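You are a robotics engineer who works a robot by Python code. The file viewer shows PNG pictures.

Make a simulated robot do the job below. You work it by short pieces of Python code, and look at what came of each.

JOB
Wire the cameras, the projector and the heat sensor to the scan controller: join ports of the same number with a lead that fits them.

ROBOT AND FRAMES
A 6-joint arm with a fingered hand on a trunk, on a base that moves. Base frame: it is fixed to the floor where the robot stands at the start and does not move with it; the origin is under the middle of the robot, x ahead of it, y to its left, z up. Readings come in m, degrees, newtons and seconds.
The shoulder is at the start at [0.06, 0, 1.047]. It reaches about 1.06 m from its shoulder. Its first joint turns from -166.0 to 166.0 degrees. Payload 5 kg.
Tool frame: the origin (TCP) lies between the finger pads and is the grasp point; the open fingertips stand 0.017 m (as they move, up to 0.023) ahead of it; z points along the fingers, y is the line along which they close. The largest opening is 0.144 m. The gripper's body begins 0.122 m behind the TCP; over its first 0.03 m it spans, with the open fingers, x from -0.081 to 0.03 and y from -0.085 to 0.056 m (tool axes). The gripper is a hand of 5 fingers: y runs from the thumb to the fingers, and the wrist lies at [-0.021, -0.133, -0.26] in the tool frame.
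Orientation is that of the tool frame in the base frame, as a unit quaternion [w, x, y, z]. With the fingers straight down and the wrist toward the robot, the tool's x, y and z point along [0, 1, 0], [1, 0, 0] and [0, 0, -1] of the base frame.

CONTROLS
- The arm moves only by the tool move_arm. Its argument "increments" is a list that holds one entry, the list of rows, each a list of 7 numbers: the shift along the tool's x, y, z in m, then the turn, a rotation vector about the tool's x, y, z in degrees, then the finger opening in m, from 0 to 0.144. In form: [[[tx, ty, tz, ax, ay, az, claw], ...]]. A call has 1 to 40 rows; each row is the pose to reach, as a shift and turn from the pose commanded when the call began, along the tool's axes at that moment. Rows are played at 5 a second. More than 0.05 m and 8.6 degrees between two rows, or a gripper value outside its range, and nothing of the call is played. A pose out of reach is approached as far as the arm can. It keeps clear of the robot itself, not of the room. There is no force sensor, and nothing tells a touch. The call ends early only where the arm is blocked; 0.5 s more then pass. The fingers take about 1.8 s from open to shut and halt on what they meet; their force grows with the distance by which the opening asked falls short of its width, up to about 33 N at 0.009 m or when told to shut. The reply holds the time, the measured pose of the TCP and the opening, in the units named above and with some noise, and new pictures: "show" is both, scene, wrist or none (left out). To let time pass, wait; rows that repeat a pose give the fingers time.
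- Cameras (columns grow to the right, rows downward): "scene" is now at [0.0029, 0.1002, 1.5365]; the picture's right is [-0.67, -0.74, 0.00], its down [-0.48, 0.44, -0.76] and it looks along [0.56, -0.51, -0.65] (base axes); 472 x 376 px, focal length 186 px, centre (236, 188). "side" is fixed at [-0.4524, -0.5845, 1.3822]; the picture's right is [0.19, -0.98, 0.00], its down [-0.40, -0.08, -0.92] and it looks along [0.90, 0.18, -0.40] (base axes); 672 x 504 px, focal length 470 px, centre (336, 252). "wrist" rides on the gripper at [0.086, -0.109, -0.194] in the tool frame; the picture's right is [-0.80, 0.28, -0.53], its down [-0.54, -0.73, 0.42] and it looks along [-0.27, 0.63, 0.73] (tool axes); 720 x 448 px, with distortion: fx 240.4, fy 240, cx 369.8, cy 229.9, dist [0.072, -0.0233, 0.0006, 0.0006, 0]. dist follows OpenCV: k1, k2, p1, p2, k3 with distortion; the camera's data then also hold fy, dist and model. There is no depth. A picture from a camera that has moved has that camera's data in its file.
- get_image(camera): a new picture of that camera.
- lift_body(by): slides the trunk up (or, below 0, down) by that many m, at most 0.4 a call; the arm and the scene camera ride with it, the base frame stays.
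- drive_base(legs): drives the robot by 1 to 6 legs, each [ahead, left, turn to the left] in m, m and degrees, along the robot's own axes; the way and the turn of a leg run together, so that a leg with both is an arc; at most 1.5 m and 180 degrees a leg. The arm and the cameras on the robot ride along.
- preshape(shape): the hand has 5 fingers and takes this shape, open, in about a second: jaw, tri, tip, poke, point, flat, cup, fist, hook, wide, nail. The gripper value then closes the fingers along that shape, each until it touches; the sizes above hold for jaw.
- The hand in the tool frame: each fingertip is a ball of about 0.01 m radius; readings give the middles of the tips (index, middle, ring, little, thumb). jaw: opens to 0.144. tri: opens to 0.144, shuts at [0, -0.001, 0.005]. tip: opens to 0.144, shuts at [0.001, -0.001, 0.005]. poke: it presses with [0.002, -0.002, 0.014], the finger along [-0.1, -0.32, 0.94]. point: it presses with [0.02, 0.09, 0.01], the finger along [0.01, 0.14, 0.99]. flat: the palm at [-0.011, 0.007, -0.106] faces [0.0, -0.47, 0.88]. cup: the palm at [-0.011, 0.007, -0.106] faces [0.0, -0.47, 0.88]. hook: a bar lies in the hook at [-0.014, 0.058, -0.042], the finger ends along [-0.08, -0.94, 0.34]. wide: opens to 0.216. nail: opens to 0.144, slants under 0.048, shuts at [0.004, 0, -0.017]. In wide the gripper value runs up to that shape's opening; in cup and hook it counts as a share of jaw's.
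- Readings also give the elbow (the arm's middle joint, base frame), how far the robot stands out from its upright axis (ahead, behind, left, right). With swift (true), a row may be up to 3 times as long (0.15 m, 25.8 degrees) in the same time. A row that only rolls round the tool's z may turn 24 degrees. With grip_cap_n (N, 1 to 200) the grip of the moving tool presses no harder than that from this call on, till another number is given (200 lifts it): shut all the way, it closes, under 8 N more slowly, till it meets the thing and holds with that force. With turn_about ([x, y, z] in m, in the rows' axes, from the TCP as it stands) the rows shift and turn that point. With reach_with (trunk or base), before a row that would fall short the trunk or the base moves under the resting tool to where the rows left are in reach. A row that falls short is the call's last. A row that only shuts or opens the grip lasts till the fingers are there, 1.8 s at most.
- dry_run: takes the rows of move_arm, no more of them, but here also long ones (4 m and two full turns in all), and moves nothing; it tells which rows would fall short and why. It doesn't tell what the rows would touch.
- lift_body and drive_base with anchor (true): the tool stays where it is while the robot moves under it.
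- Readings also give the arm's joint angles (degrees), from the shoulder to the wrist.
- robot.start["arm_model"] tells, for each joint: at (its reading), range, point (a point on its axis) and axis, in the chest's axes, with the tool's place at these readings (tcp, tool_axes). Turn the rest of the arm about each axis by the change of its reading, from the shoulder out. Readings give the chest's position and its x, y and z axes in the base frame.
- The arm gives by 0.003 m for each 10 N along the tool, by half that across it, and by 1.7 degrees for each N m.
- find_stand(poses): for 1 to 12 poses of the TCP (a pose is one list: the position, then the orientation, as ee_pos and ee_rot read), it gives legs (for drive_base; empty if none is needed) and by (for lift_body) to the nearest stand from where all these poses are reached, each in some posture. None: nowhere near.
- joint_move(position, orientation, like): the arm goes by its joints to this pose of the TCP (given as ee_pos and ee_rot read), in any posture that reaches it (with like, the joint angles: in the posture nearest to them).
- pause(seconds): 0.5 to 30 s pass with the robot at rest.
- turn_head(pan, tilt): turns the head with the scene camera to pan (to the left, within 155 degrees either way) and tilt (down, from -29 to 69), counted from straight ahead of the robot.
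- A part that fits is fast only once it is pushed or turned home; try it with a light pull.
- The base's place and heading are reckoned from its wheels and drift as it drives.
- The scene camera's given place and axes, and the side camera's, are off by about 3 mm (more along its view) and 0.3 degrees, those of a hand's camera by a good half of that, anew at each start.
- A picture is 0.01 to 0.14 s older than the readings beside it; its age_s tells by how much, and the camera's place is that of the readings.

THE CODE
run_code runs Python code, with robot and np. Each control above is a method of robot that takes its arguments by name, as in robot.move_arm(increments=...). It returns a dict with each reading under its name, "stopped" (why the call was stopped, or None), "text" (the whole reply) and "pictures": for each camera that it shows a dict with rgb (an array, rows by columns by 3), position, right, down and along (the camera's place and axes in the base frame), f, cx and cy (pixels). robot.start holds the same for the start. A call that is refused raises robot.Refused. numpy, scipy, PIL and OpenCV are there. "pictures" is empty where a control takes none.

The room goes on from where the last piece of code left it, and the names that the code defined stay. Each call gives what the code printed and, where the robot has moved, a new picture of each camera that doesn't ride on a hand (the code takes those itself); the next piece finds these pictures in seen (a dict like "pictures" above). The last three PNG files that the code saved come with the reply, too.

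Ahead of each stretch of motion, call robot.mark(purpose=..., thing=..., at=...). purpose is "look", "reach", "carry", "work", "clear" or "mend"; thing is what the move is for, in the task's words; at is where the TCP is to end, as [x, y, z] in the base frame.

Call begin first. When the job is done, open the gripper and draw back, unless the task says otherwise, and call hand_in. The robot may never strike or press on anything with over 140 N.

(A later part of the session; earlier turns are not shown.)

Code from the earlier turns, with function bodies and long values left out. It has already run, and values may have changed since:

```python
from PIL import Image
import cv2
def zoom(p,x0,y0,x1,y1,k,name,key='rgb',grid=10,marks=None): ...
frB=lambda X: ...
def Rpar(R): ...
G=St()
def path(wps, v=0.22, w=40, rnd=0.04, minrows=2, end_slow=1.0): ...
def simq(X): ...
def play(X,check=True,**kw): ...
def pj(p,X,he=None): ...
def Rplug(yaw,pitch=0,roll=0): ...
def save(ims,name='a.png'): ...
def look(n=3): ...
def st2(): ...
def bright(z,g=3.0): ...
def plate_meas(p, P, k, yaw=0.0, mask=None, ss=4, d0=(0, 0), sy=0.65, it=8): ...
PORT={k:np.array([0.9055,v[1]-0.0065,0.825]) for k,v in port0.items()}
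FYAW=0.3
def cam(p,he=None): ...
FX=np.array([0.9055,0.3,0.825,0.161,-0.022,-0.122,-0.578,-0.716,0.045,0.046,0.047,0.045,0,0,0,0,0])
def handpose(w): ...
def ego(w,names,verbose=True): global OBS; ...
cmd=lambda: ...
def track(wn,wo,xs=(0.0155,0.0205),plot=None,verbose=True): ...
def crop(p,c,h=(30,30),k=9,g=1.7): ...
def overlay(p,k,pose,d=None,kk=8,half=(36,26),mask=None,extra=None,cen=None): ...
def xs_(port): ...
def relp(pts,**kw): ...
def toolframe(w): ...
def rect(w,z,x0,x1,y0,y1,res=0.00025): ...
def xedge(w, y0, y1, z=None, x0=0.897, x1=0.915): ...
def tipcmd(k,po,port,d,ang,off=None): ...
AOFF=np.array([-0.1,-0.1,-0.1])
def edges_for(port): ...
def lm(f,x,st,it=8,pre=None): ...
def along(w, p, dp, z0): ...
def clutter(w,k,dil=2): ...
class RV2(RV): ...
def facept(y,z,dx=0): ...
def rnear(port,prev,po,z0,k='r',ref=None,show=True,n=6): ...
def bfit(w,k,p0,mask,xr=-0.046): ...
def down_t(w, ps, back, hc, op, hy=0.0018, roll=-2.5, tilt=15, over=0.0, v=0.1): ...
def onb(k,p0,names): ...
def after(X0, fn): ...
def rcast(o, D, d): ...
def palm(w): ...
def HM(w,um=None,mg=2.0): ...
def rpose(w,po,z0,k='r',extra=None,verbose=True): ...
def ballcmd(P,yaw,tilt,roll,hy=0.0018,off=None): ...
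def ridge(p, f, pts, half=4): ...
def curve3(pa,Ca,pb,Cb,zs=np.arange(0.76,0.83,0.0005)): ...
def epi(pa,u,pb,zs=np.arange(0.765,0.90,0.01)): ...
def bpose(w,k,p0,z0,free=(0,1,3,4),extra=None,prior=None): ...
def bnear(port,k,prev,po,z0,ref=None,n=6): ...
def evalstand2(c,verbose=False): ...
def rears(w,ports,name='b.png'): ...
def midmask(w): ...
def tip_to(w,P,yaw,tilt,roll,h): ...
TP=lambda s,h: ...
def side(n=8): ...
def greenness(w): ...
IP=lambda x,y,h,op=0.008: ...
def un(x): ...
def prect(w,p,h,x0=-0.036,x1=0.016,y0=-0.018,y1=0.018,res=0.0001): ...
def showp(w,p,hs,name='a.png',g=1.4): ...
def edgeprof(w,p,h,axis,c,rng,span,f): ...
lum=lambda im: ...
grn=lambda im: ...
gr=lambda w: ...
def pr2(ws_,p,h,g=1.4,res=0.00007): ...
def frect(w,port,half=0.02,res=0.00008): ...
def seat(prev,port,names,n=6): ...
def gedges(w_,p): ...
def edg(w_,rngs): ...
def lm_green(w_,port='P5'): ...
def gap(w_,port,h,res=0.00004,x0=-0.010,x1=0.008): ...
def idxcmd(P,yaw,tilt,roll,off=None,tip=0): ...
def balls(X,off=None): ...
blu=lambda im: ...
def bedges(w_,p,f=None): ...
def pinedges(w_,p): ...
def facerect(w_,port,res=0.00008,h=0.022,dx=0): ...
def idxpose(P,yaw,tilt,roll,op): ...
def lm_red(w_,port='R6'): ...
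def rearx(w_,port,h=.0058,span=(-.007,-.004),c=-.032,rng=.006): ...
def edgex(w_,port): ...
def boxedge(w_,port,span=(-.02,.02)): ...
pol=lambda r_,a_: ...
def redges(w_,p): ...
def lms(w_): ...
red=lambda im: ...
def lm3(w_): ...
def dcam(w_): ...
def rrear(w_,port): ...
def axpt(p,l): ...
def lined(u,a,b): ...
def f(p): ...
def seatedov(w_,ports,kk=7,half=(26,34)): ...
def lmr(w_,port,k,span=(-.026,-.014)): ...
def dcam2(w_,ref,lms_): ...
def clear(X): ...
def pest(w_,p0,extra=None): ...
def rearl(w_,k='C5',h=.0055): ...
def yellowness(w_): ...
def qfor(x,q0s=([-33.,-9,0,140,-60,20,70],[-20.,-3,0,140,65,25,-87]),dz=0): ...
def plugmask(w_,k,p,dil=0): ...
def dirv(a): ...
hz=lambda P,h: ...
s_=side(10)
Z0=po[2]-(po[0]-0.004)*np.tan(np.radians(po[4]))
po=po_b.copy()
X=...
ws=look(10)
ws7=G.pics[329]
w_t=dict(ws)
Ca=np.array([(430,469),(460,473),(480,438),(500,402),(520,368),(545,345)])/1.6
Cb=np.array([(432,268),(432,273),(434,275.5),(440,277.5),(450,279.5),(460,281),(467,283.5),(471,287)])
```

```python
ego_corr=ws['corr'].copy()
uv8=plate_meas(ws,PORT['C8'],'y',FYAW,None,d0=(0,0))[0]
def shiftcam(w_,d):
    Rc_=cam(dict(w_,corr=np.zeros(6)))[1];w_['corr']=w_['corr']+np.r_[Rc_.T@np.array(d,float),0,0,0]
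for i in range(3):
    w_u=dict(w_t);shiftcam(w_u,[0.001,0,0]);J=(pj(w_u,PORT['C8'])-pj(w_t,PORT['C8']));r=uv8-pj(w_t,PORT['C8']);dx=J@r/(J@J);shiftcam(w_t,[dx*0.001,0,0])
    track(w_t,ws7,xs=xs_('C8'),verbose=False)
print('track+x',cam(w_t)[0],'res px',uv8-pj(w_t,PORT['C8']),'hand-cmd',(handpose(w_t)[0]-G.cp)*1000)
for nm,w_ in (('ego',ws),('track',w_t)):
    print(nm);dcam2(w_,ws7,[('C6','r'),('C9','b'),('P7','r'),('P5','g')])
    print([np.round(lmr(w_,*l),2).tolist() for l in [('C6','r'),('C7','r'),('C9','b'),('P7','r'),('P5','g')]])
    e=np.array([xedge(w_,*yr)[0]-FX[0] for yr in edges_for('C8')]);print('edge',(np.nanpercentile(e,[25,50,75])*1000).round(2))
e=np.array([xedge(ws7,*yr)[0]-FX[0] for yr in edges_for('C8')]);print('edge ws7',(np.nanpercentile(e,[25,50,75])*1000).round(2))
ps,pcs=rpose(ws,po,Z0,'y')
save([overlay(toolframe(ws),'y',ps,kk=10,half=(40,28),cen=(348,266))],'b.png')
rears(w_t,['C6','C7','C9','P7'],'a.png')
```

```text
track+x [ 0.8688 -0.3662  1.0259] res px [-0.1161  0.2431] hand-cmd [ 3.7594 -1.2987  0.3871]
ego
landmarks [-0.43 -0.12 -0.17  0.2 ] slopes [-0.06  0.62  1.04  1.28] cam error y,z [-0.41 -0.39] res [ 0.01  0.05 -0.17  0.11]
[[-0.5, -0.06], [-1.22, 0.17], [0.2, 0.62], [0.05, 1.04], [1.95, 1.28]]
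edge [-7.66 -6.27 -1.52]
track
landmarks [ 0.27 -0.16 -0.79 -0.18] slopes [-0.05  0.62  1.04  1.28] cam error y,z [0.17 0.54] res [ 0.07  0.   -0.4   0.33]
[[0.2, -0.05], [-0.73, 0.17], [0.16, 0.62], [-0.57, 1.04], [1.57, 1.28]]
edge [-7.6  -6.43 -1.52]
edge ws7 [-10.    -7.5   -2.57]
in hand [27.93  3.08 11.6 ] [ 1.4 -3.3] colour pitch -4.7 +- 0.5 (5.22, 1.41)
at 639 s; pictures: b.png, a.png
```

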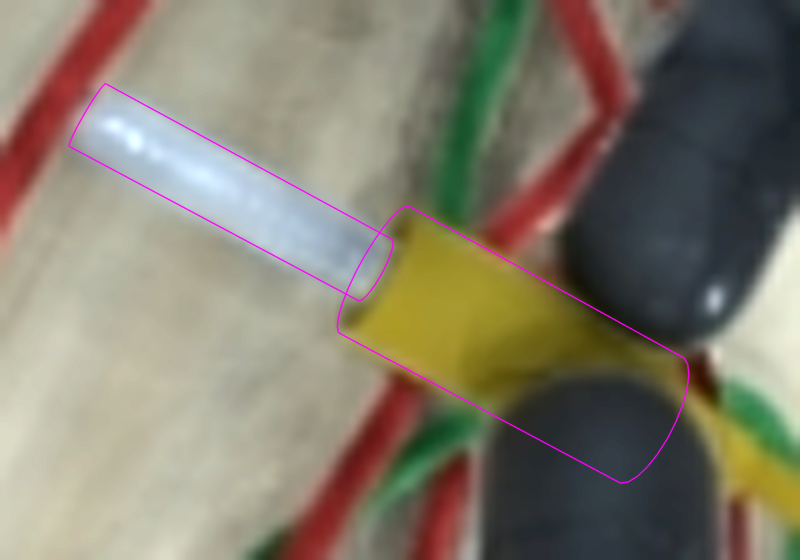

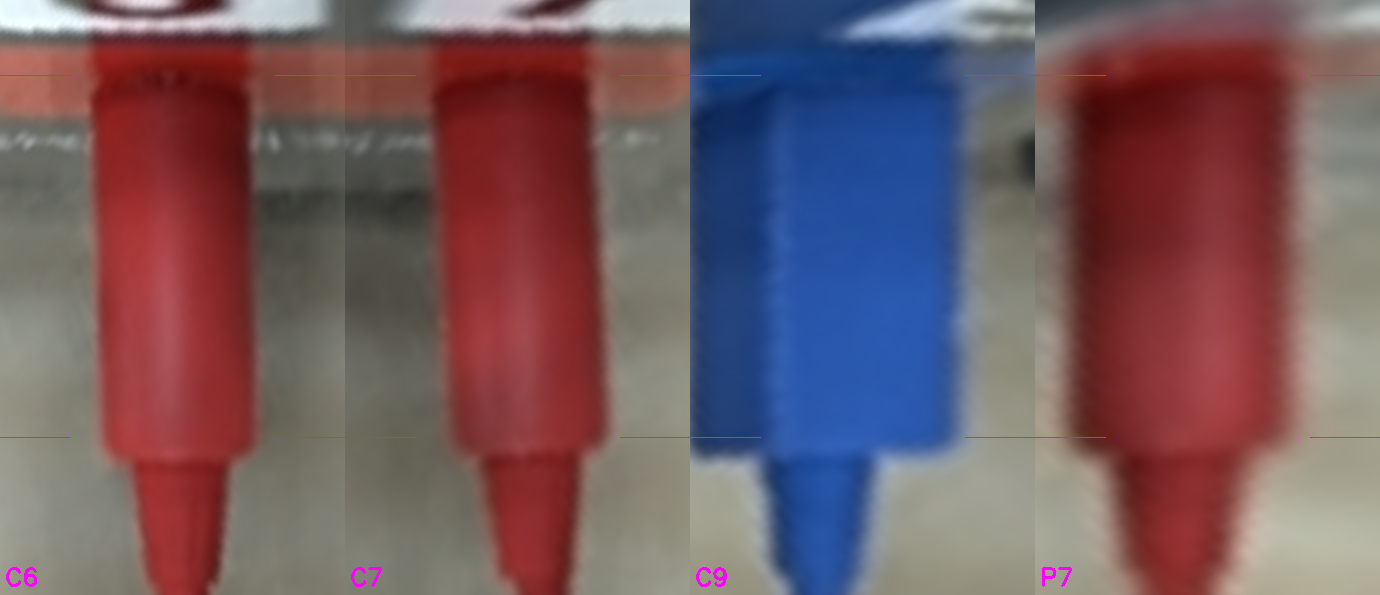

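```python
ws['corr']=w_t['corr'].copy();shiftcam(ws,np.array([0.8689,-0.3665,1.0254])-cam(ws)[0]);print(uv8-pj(ws,PORT['C8']))
po=ps.copy();po[5]=-6.0
OFF=np.array([0.0035,-0.0008,0.0]);AOFF_old=AOFF.copy()
t1=tipcmd('y',po,'C8',(-28,0,5),(0,0,0));t2=tipcmd('y',po,'C8',(-7,0,0.3),(0,0,0))
print((Rpar(handpose(ws)[1]@np.diag([1,-1,-1.]))-G.cpar).round(2),t2)
X=path([np.r_[t1,0],np.r_[t2,0]],v=0.07,end_slow=1.6,rnd=0.015)
robot.mark(purpose='carry',thing='yellow lead, plug for port 8 of the scan controller',at=frB(X[-1,:3]).tolist())
play(X)
wn,pf=rnear('C8',ws,po,Z0,k='y')
d_=dcam2(wn,ws,[('C6','r'),('C7','r'),('C9','b'),('P7','r'),('P5','g')])
```

```text
[-0.0382  0.0867]
[ 0.56 -0.03 -0.35] [ 0.8426 -0.4482  0.8071 -1.2078  3.0233  5.9787]
in hand [27.75  3.19 11.62] [ 1.4 -3.3] colour pitch -13.0 +- 0.4 (7.08, 2.84)
dev [ 2.6 -0.4  1.7] tips [  5.   10.8 -16.6   3.8 -14.3 -18.5] hand-cmd [ 2.2  -1.4   0.73] edge [0.14 0.27 0.43] cam x 11.4
plug change [-0.18  0.11 -0.06] >> tip [-8.5  -0.2   1.07] [ 0.5  0.  -0.3] if unmoved [-8.32 -0.28  1.06]
landmarks [-0.01 -0.1  -0.11 -0.22 -0.09] slopes [-0.04  0.2   0.66  1.1   1.35] cam error y,z [-0.05  0.08] res [ 0.04 -0.03 -0.   -0.08  0.07]
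at 641 s; pictures: scene, side, a.png
```

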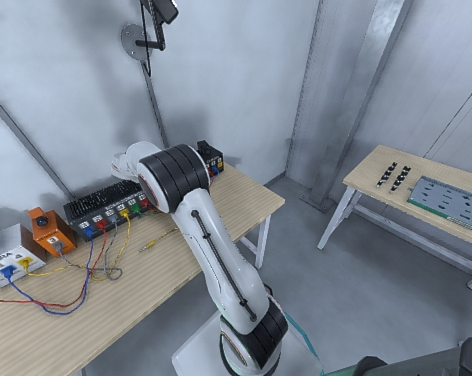

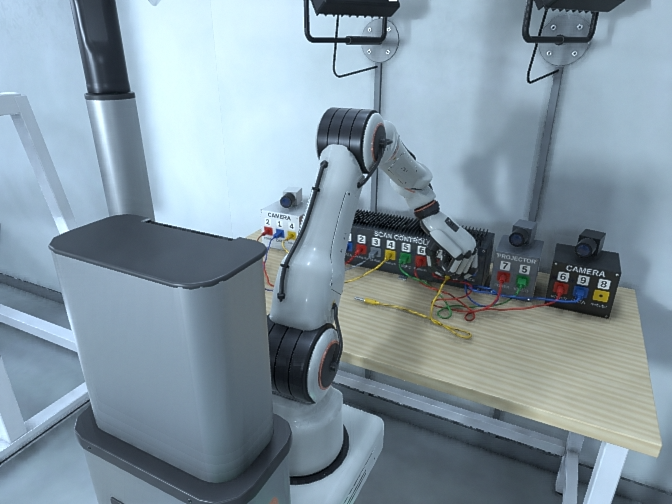

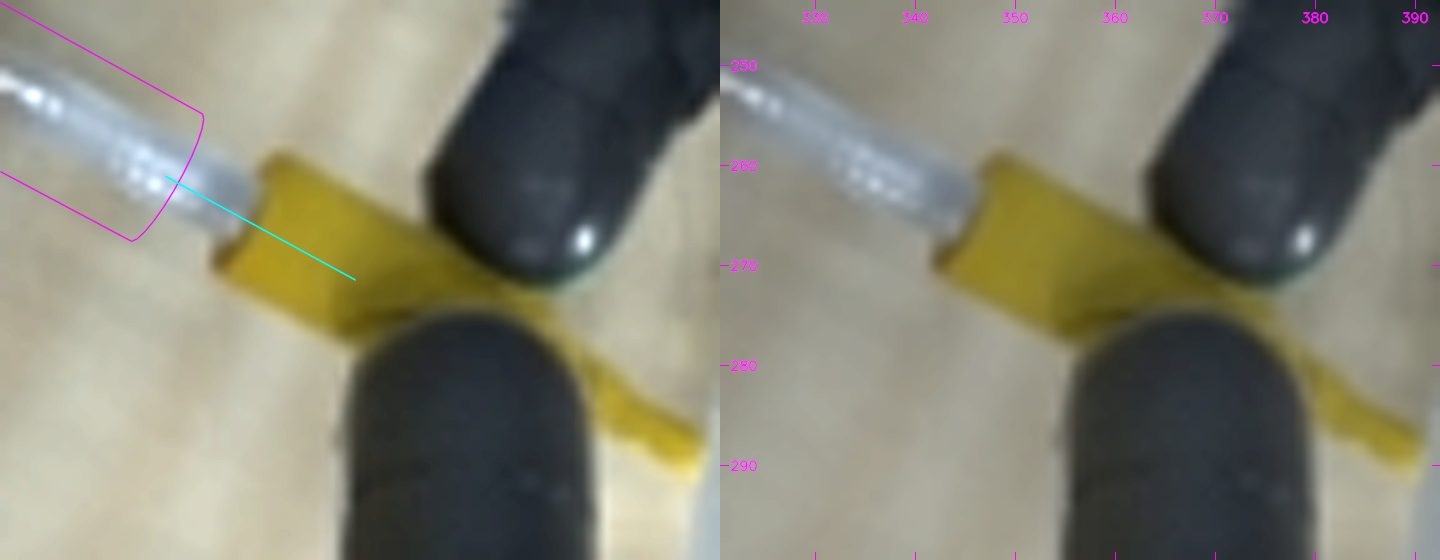

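```python
robot.mark(purpose='work',thing='yellow lead, plug into port 8 of the scan controller',at=frB(G.cp+[0.0125,0,-0.001]).tolist())
relp([(2.5,0.2,-0.9),(5.5,0.2,-1.0),(8.5,0.2,-1.0),(11,0.2,-1.0),(12.5,0.2,-1.0)])
wn2,pf2=rnear('C8',wn,po,Z0,k='y',show=False)
save([overlay(toolframe(wn2),'y',po,kk=8,half=(45,32),cen=(345,266)),crop(wn2,(345,266),(45,32),8,1.5)])
```

```text
in hand [27.76  3.12 11.62] [ 1.4 -3.3] colour pitch -3.2 +- 0.7 (4.44, 2.01)
dev [ 2.3 -0.7 -0.2] tips [  5.   10.8 -16.6   3.8 -14.3 -18.5] hand-cmd [ 1.88 -1.79  0.08] edge [0.17 0.3  0.62] cam x 23.7
plug change [-0.18  0.04 -0.05] >> tip [ 3.68 -0.54 -0.55] [ 0.4  0.1 -0.4] if unmoved [ 3.85 -0.56 -0.55]
at 642 s; pictures: scene, side, a.png
```

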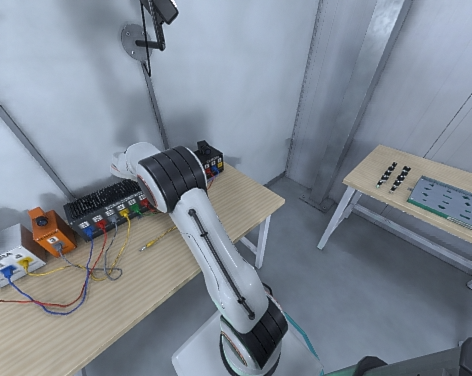

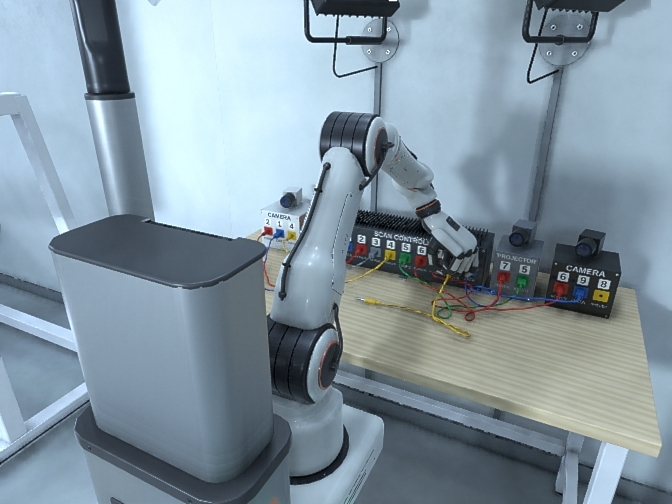

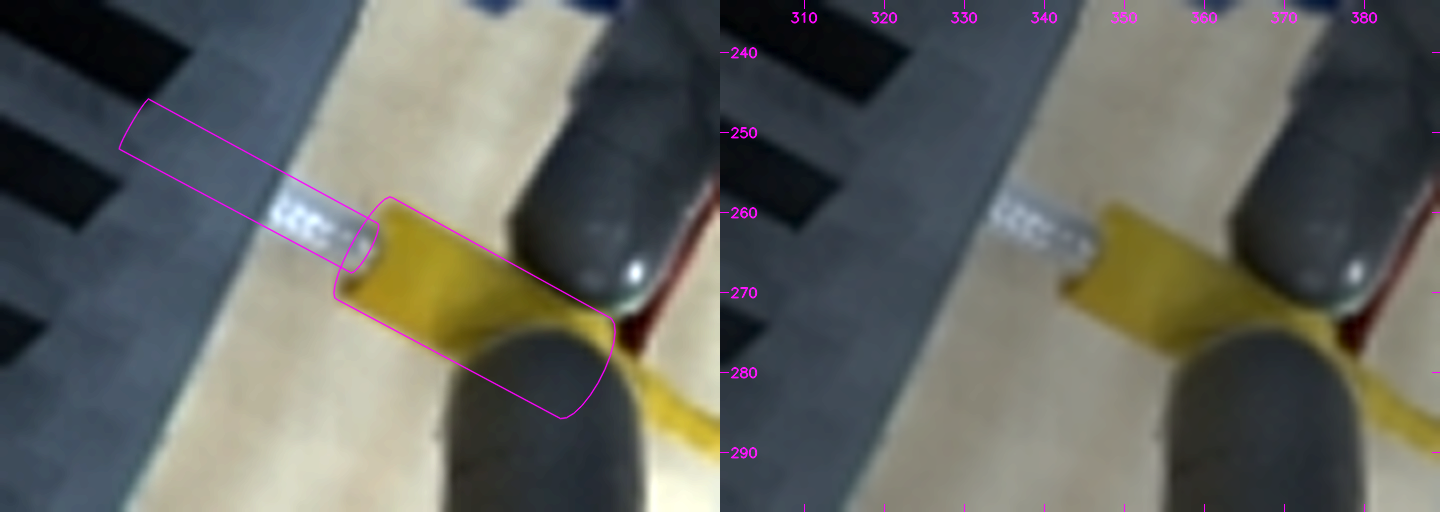

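```python
robot.mark(purpose='work',thing='yellow lead, plug into port 8 of the scan controller',at=frB(G.cp+[0.0105,0,0.0005]).tolist())
relp([(2.5,0.4,0.4),(5.5,0.5,0.5),(8.5,0.5,0.5),(10.5,0.5,0.5)])
wn3,pf3=rnear('C8',wn2,po,Z0,k='y',show=False)
save([overlay(toolframe(wn3),'y',po,kk=8,half=(45,32),cen=(355,266)),crop(wn3,(355,266),(45,32),8,1.5)])
Image.fromarray(crop(wn3,(365,280),(90,90),5,1.5)).save('b.png')
```

```text
in hand [28.46  2.83 11.57] [ 0.6 -3.3] colour pitch -17.2 +- 1.9 (3.01, 2.0)
dev [1.7 0.8 0.5] tips [  5.   10.8 -16.6   3.2 -13.6 -17.8] hand-cmd [ 1.3  -0.79  1.56] edge [0.07 0.38 0.71] cam x 33.6
plug change [ 0.53 -0.25 -0.8 ] >> tip [14.3   0.28  1.39] [-0.4  0.  -0.4] if unmoved [13.77  0.94  1.45]
at 644 s; pictures: scene, side, a.png, b.png
```

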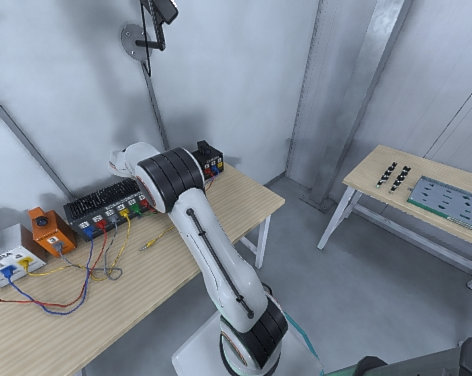

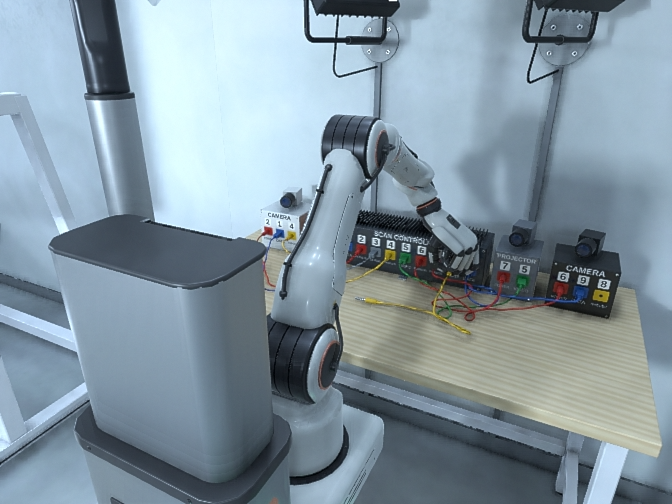

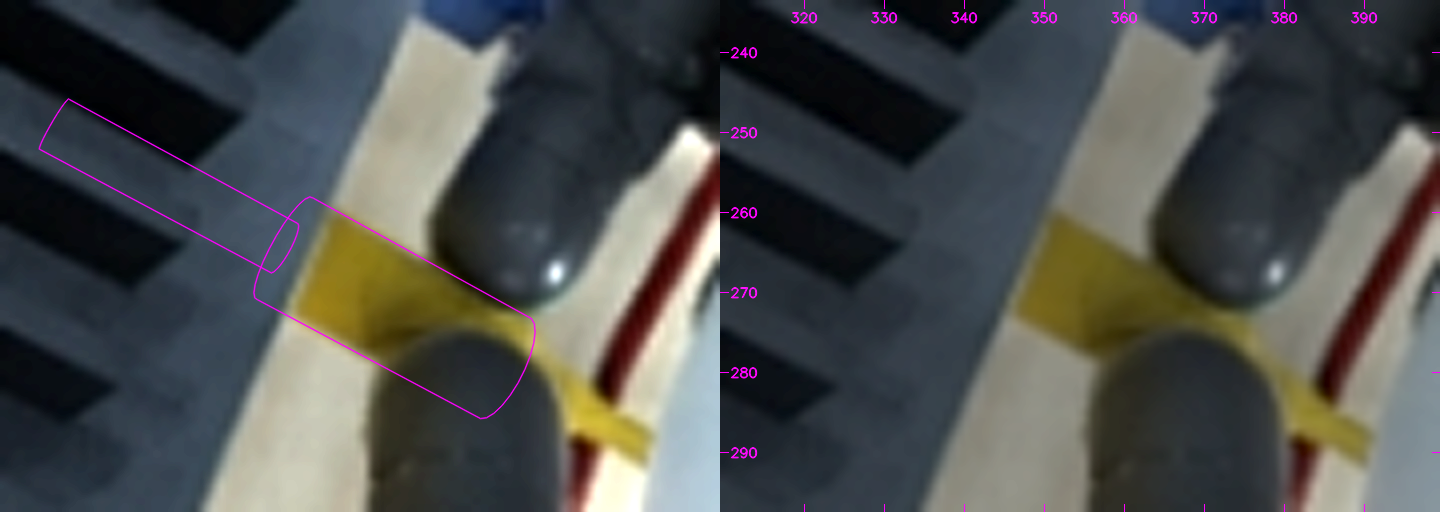

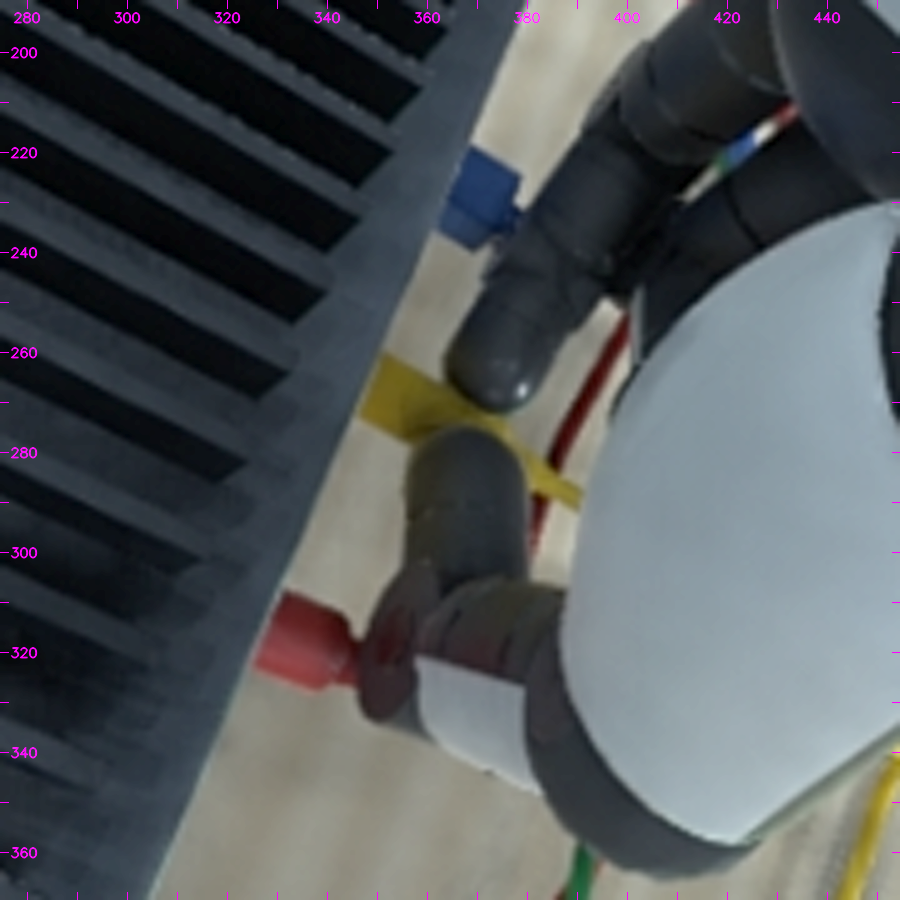

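```python
OFF=np.array([0.0026,-0.0008,0.0006]);c0=cmd()
Pf=PORT['C8']+Rplug(FYAW)@np.array([-0.0150-0.0297-0.0105,0,0.0072])
cf=ballcmd(Pf,0,13,7.5);print(c0,cf,clear(cf),clear(cf+[0.020,0,0,0,0,0]))
robot.mark(purpose='reach',thing='yellow lead, rear of the plug in port 8 of the scan controller',at=frB(cf[:3]).tolist())
G.copen=0.013
X=np.vstack([np.r_[c0,0.013][None],path([np.r_[cf,0.015]],v=0.05,w=20)])
print(len(X),simq(X));print((balls(X)*1000).round(1))
play(X[:1],grip_cap_n=6);play(X[1:])
wf=look(8);wf['corr']=wn3['corr'].copy()
for i in range(2): track(wf,ws,xs=xs_('C8'),verbose=False)
st2();print('hand-cmd',((handpose(wf)[0]-G.cp)*1000).round(2))
pg=np.r_[PORT['C8']+Rplug(FYAW)@[-0.015,0,0],FYAW,0,0]
save([overlay(wf,'y',pg,kk=8,half=(45,36),cen=(352,266)),crop(wf,(352,266),(45,36),8,1.5)])
```

```text
[ 0.8656 -0.4473  0.8066 -1.2078  3.0233  5.9787] [ 0.8514 -0.4466  0.809   0.     13.      7.5   ] [[ 41  46  44  92 142  81  44]] [[ 21  26  24  76 129  80  24]]
7 {'err': np.float64(0.0), 'smin': np.float64(0.095), 'dq': array([0., 3., 0., 4., 1., 5., 4.]), 'q': array([ -2.,  24.,   0.,  97., -55.,  64., 101.]), 'lo': array([ -2.,  24.,   0.,  83., -57.,  64.,  86.]), 'hi': array([ -2.,  33.,   0.,  97., -55.,  80., 101.])}
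[[ 872.  -460.7   61.2  870.7 -436.5   64.8]
 [ 871.  -460.7   61.3  869.6 -436.5   65. ]
 [ 867.9 -460.6   61.8  866.4 -436.4   65.5]
 [ 862.9 -460.5   62.6  861.1 -436.4   66.4]
 [ 858.6 -460.4   63.2  856.7 -436.3   67.1]
 [ 856.  -460.4   63.5  854.  -436.3   67.5]
 [ 855.1 -460.3   63.7  853.1 -436.3   67.6]]
t 646.4 tcp [ 0.8546 -0.4464  0.81  ] [ 0.45 12.74  7.47] dev mm [3.2 0.2 1. ] [ 0.45 -0.26 -0.03] open 0.0165 tips [  3.8  18.7 -16.3   2.5 -18.9 -17.5]
hand-cmd [ 2.66 -1.57 -0.09]
at 646 s; pictures: scene, side, a.png
```

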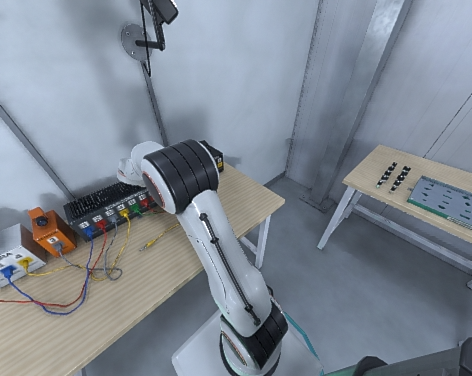

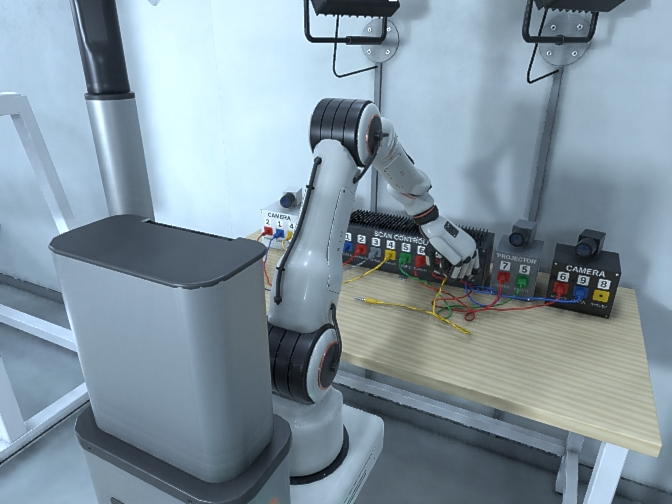

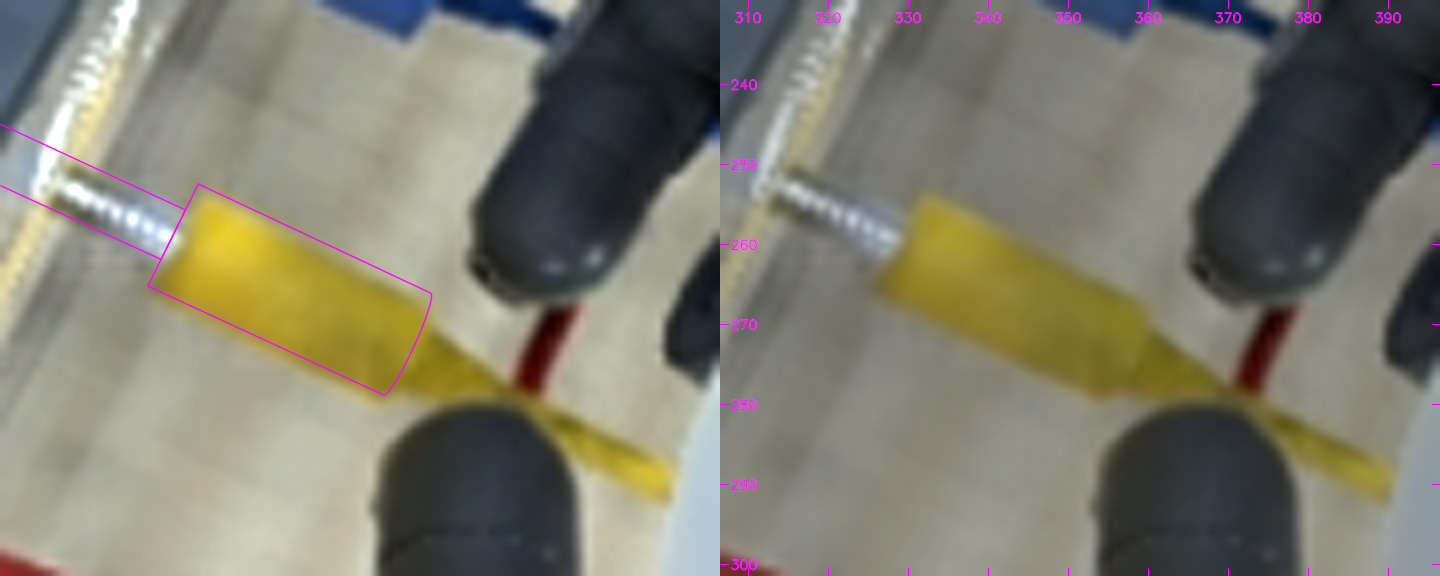

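```python
c0=cmd();c1=c0+[0,0.0008,-0.0015,0,0,0]
robot.mark(purpose='work',thing='yellow lead, press the plug home in port 8 of the scan controller',at=frB(c1[:3]+[0.017,0,0.002]).tolist())
play([np.r_[c1,0.012]]);play([np.r_[c1,0.0]],grip_cap_n=6)
def fk_look(prev,port,gap_,k='y',cen=(352,266)):
    w_=look(6);w_['corr']=prev['corr'].copy()
    for i in range(2): track(w_,ws,xs=xs_(port),verbose=False)
    o,R=handpose(w_);bc=o+R@[0.0042,0.0018,0.0172]
    print('dev',((G.mp-G.cp)*1000).round(1),'tips',(G.tips.ravel()*1000).round(1),'hand-cmd',((o-G.cp)*1000).round(2),'balls',((bc-PORT[port])*1000).round(1))
    pg=np.r_[PORT[port]+Rplug(FYAW)@[-gap_,0,0],FYAW,0,0]
    save([overlay(w_,k,pg,kk=8,half=(45,36),cen=cen),crop(w_,cen,(45,36),8,1.5)]);return w_
wf2=fk_look(wf,'C8',0.015)
```

```text
dev [ 3.2 -1.4  2. ] tips [  5.1   8.5 -15.8   2.8 -10.8 -18.1] hand-cmd [ 2.61 -1.91  0.41] balls [-55.1  -0.6   5.5]
at 648 s; pictures: scene, side, a.png
```

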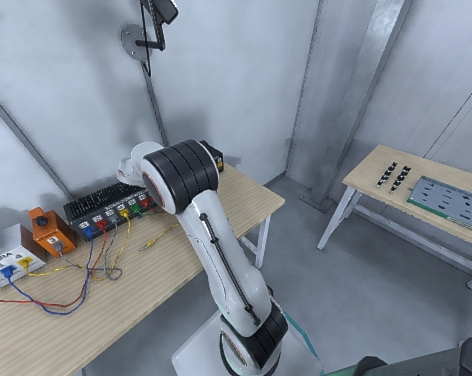

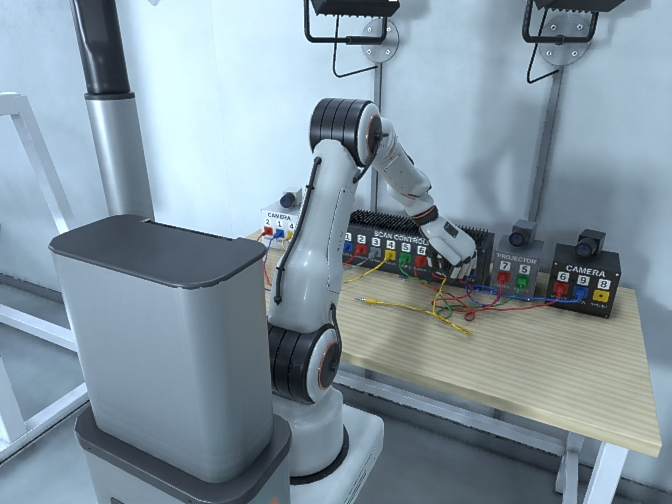

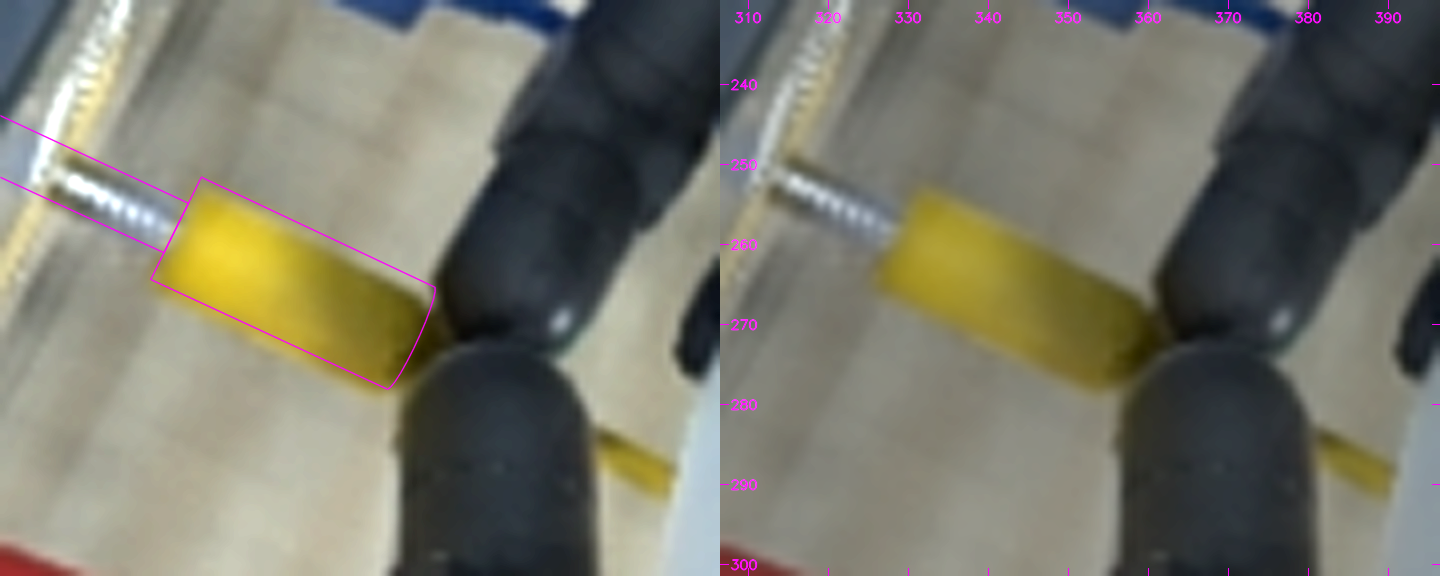

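```python
G.copen=0.0
relp([(0.5,0.2,1.2),(2.5,0.4,2.0),(5.5,0.5,2.3),(8.5,0.5,2.3),(11,0.5,2.3)],grip_cap_n=16)
wf3=fk_look(wf2,'C8',0.005)
```

```text
dev [-2.3 -2.5  1.3] tips [  5.1   8.5 -15.8   0.9 -11.2 -17.8] hand-cmd [-2.8  -2.62 -1.31] balls [-49.5  -0.7   6.1]
at 650 s; pictures: scene, side, a.png
```

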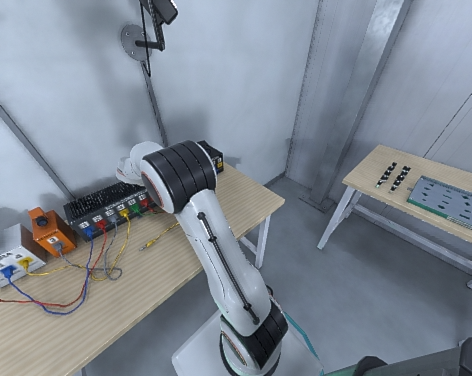

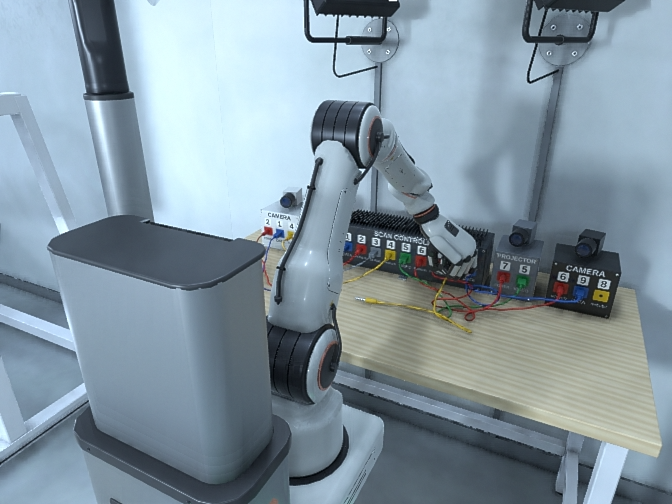

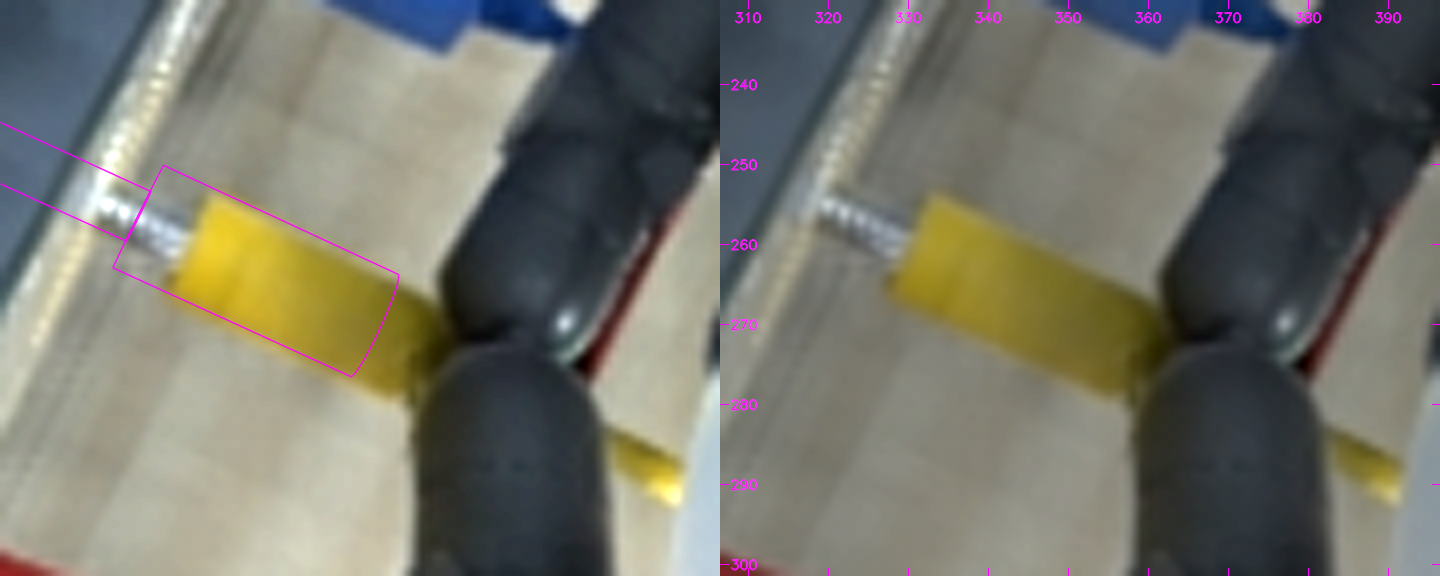

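```python
def yfit(w_,port,g0,show=None):
    # side offset (along the view) of the body's front and rear, and the gap
    pg_=np.r_[PORT[port]+Rplug(FYAW)@[-g0,0,0],FYAW,0,0];c_=cam(w_)[0];sl=(c_[1]-PORT[port][1])/(c_[2]-PORT[port][2]);hw=0.0064*np.hypot(1,sl);f2=lambda im:-blu(im)
    o=[np.mean([edgeprof(w_,pg_,0,'y',a*hw,.0028,sp,f2)[0] for a in (-1,1)]) for sp in ((-.010,-.003),(-.024,-.017))]
    print('front, rear side offsets',np.round(o,2),'slope',round(sl,2));return o
for w_,g0 in ((wf,0.015),(wf2,0.015),(wf3,0.012)): yfit(w_,'C8',g0)
ims=[]
for w_ in (wf,wf2,wf3):
    xs,im=rect(w_,PORT['C8'][2],PORT['C8'][0]-0.06,PORT['C8'][0]+0.006,PORT['C8'][1]-0.016,PORT['C8'][1]+0.016,0.0001);im=np.ascontiguousarray(np.clip(im[::-1,::-1]*1.4,0,255).astype(np.uint8))
    cv2.line(im,(160,0),(160,660),(255,0,255),1)
    for x in range(0,60,5): cv2.line(im,(0,60+10*x),(25,60+10*x),(255,0,255),1);cv2.putText(im,str(x),(28,64+10*x),0,0.4,(255,0,255),1)
    ims.append(im[:655,:318])
save(ims);Image.fromarray(crop(wf3,(360,280),(80,80),6,1.5)).save('b.png')
```

```text
front, rear side offsets [0.75 1.16] slope 0.38
front, rear side offsets [1.03 1.41] slope 0.39
front, rear side offsets [0.82 0.91] slope 0.38
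at 650 s; pictures: a.png, b.png
```

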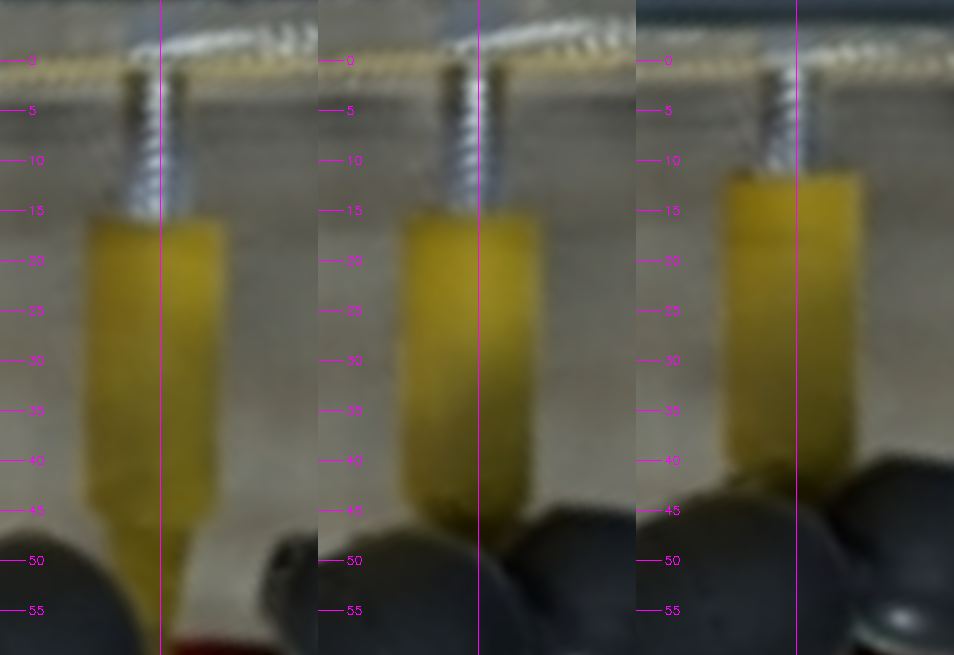

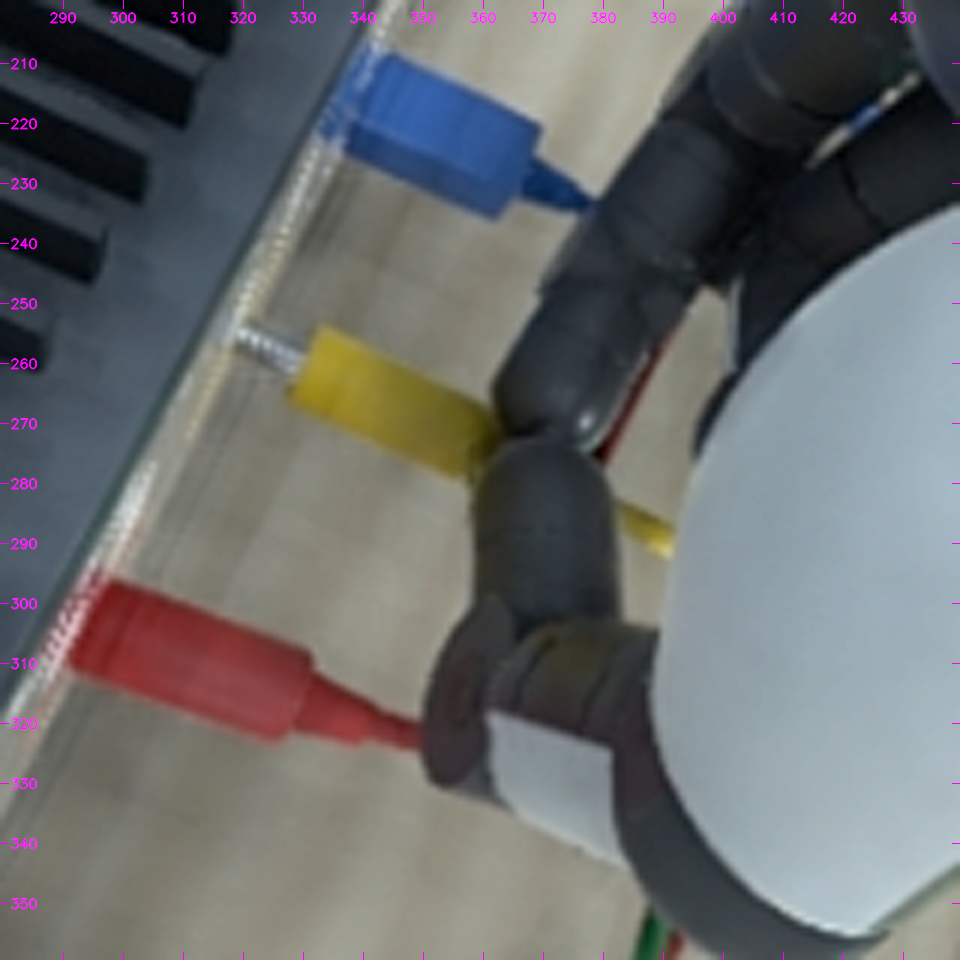

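```python
relp([(0,0.4,1.0),(0.5,0.6,1.7),(2.0,0.6,1.7)],grip_cap_n=22)
wf4=fk_look(wf3,'C8',0.010);_=yfit(wf4,'C8',0.010)
```

```text
dev [-0.2 -1.4  0.5] tips [  5.1   8.5 -15.8   1.1  -9.8 -18.3] hand-cmd [-0.75 -2.21 -1.16] balls [-45.4   0.3   7.9]
front, rear side offsets [0.72 0.84] slope 0.39
at 650 s; pictures: scene, side, a.png
```

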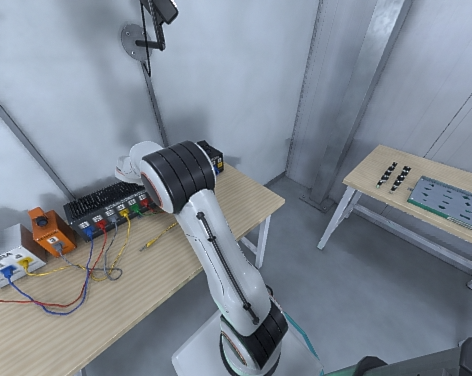

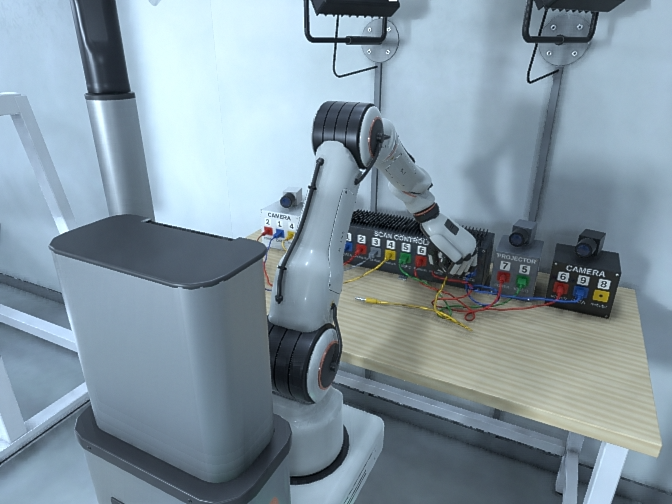

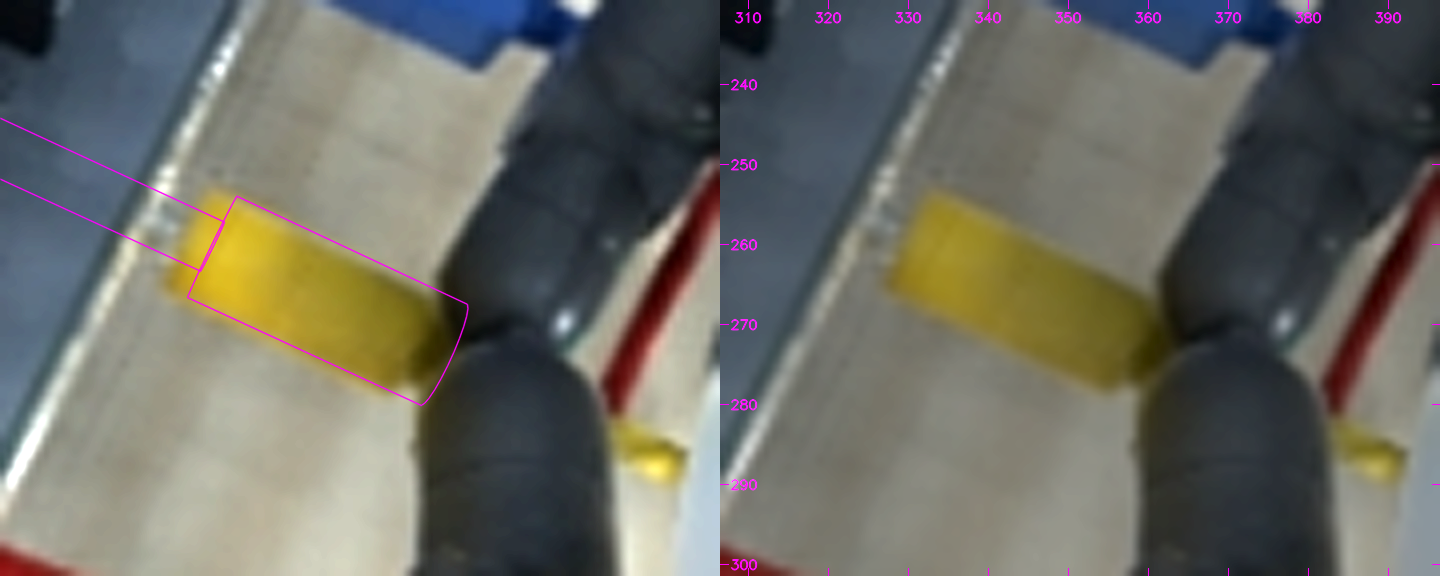

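```python
relp([(2,0,0.3),(4.5,0,0.4),(7,0,0.4),(8.5,0,0.4)])
wf5=fk_look(wf4,'C8',0.0);rears(wf5,['C7','C8','C9'],'b.png')
```

```text
dev [-2.8 -0.8 -0.5] tips [  5.1   8.5 -15.8   1.1  -9.8 -18.3] hand-cmd [-3.35 -2.14 -1.98] balls [-39.5   0.4   7.5]
at 651 s; pictures: scene, side, a.png, b.png
```

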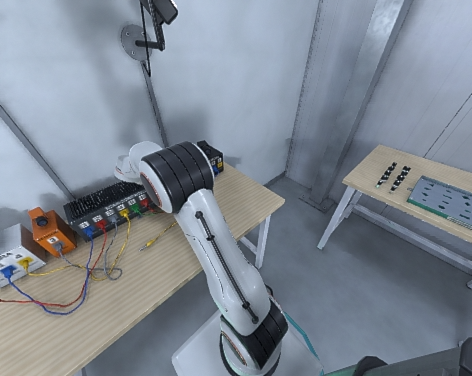

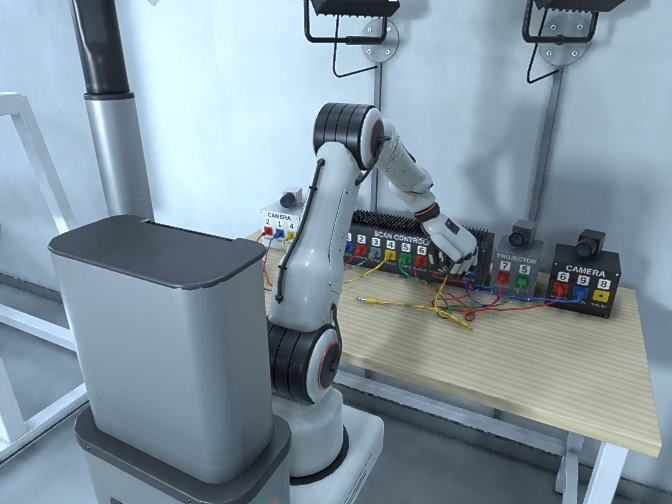

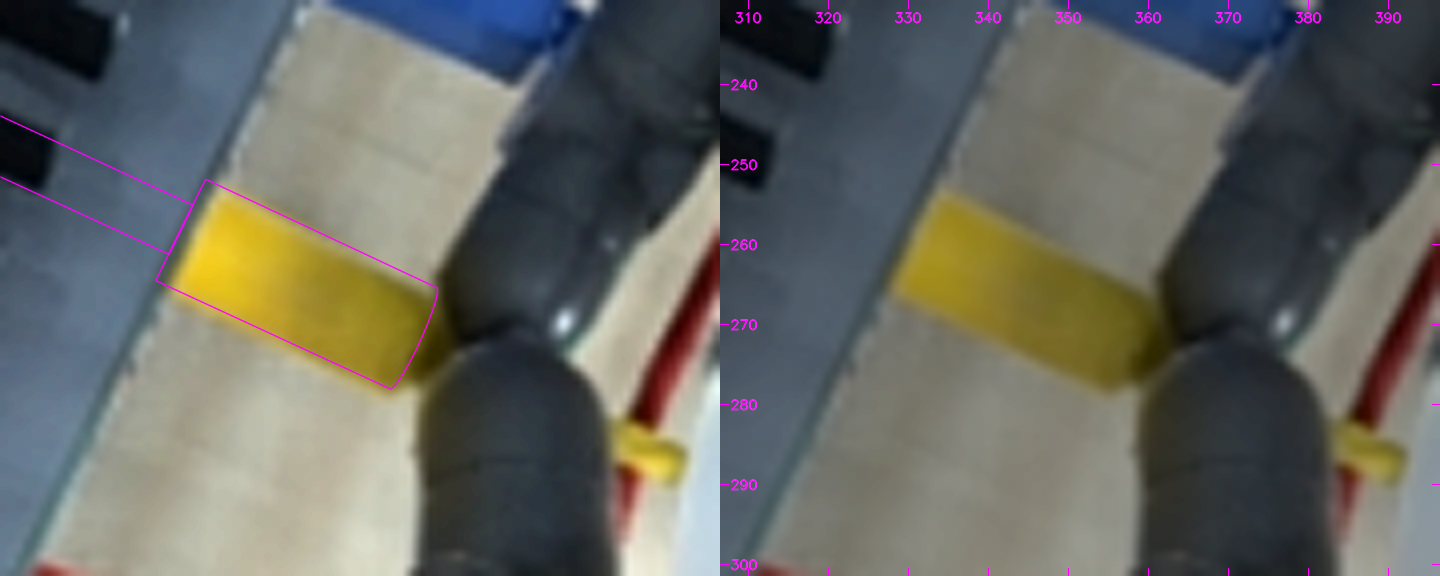

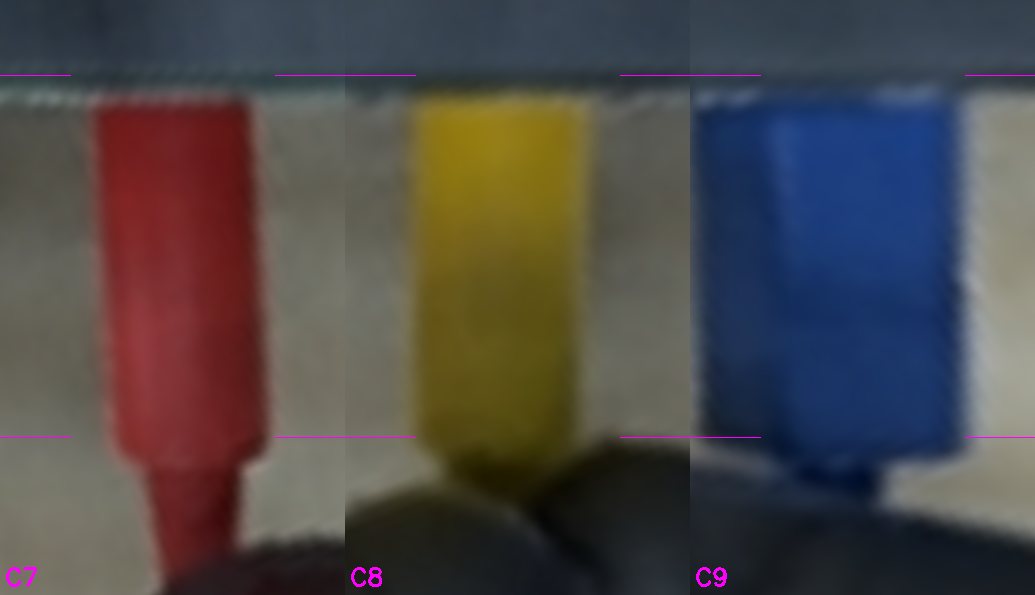

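```python
relp([(1.2,0,0.5),(2.0,0,0.6)])
wf6=fk_look(wf5,'C8',0.0);rears(wf6,['C7','C8','C9'],'b.png')
```

```text
dev [-3.7 -1.7 -1.8] tips [  5.    8.5 -14.2   1.1  -9.8 -18.3] hand-cmd [-4.21 -2.07 -2.46] balls [-38.4   0.5   7.6]
at 652 s; pictures: scene, side, a.png, b.png
```

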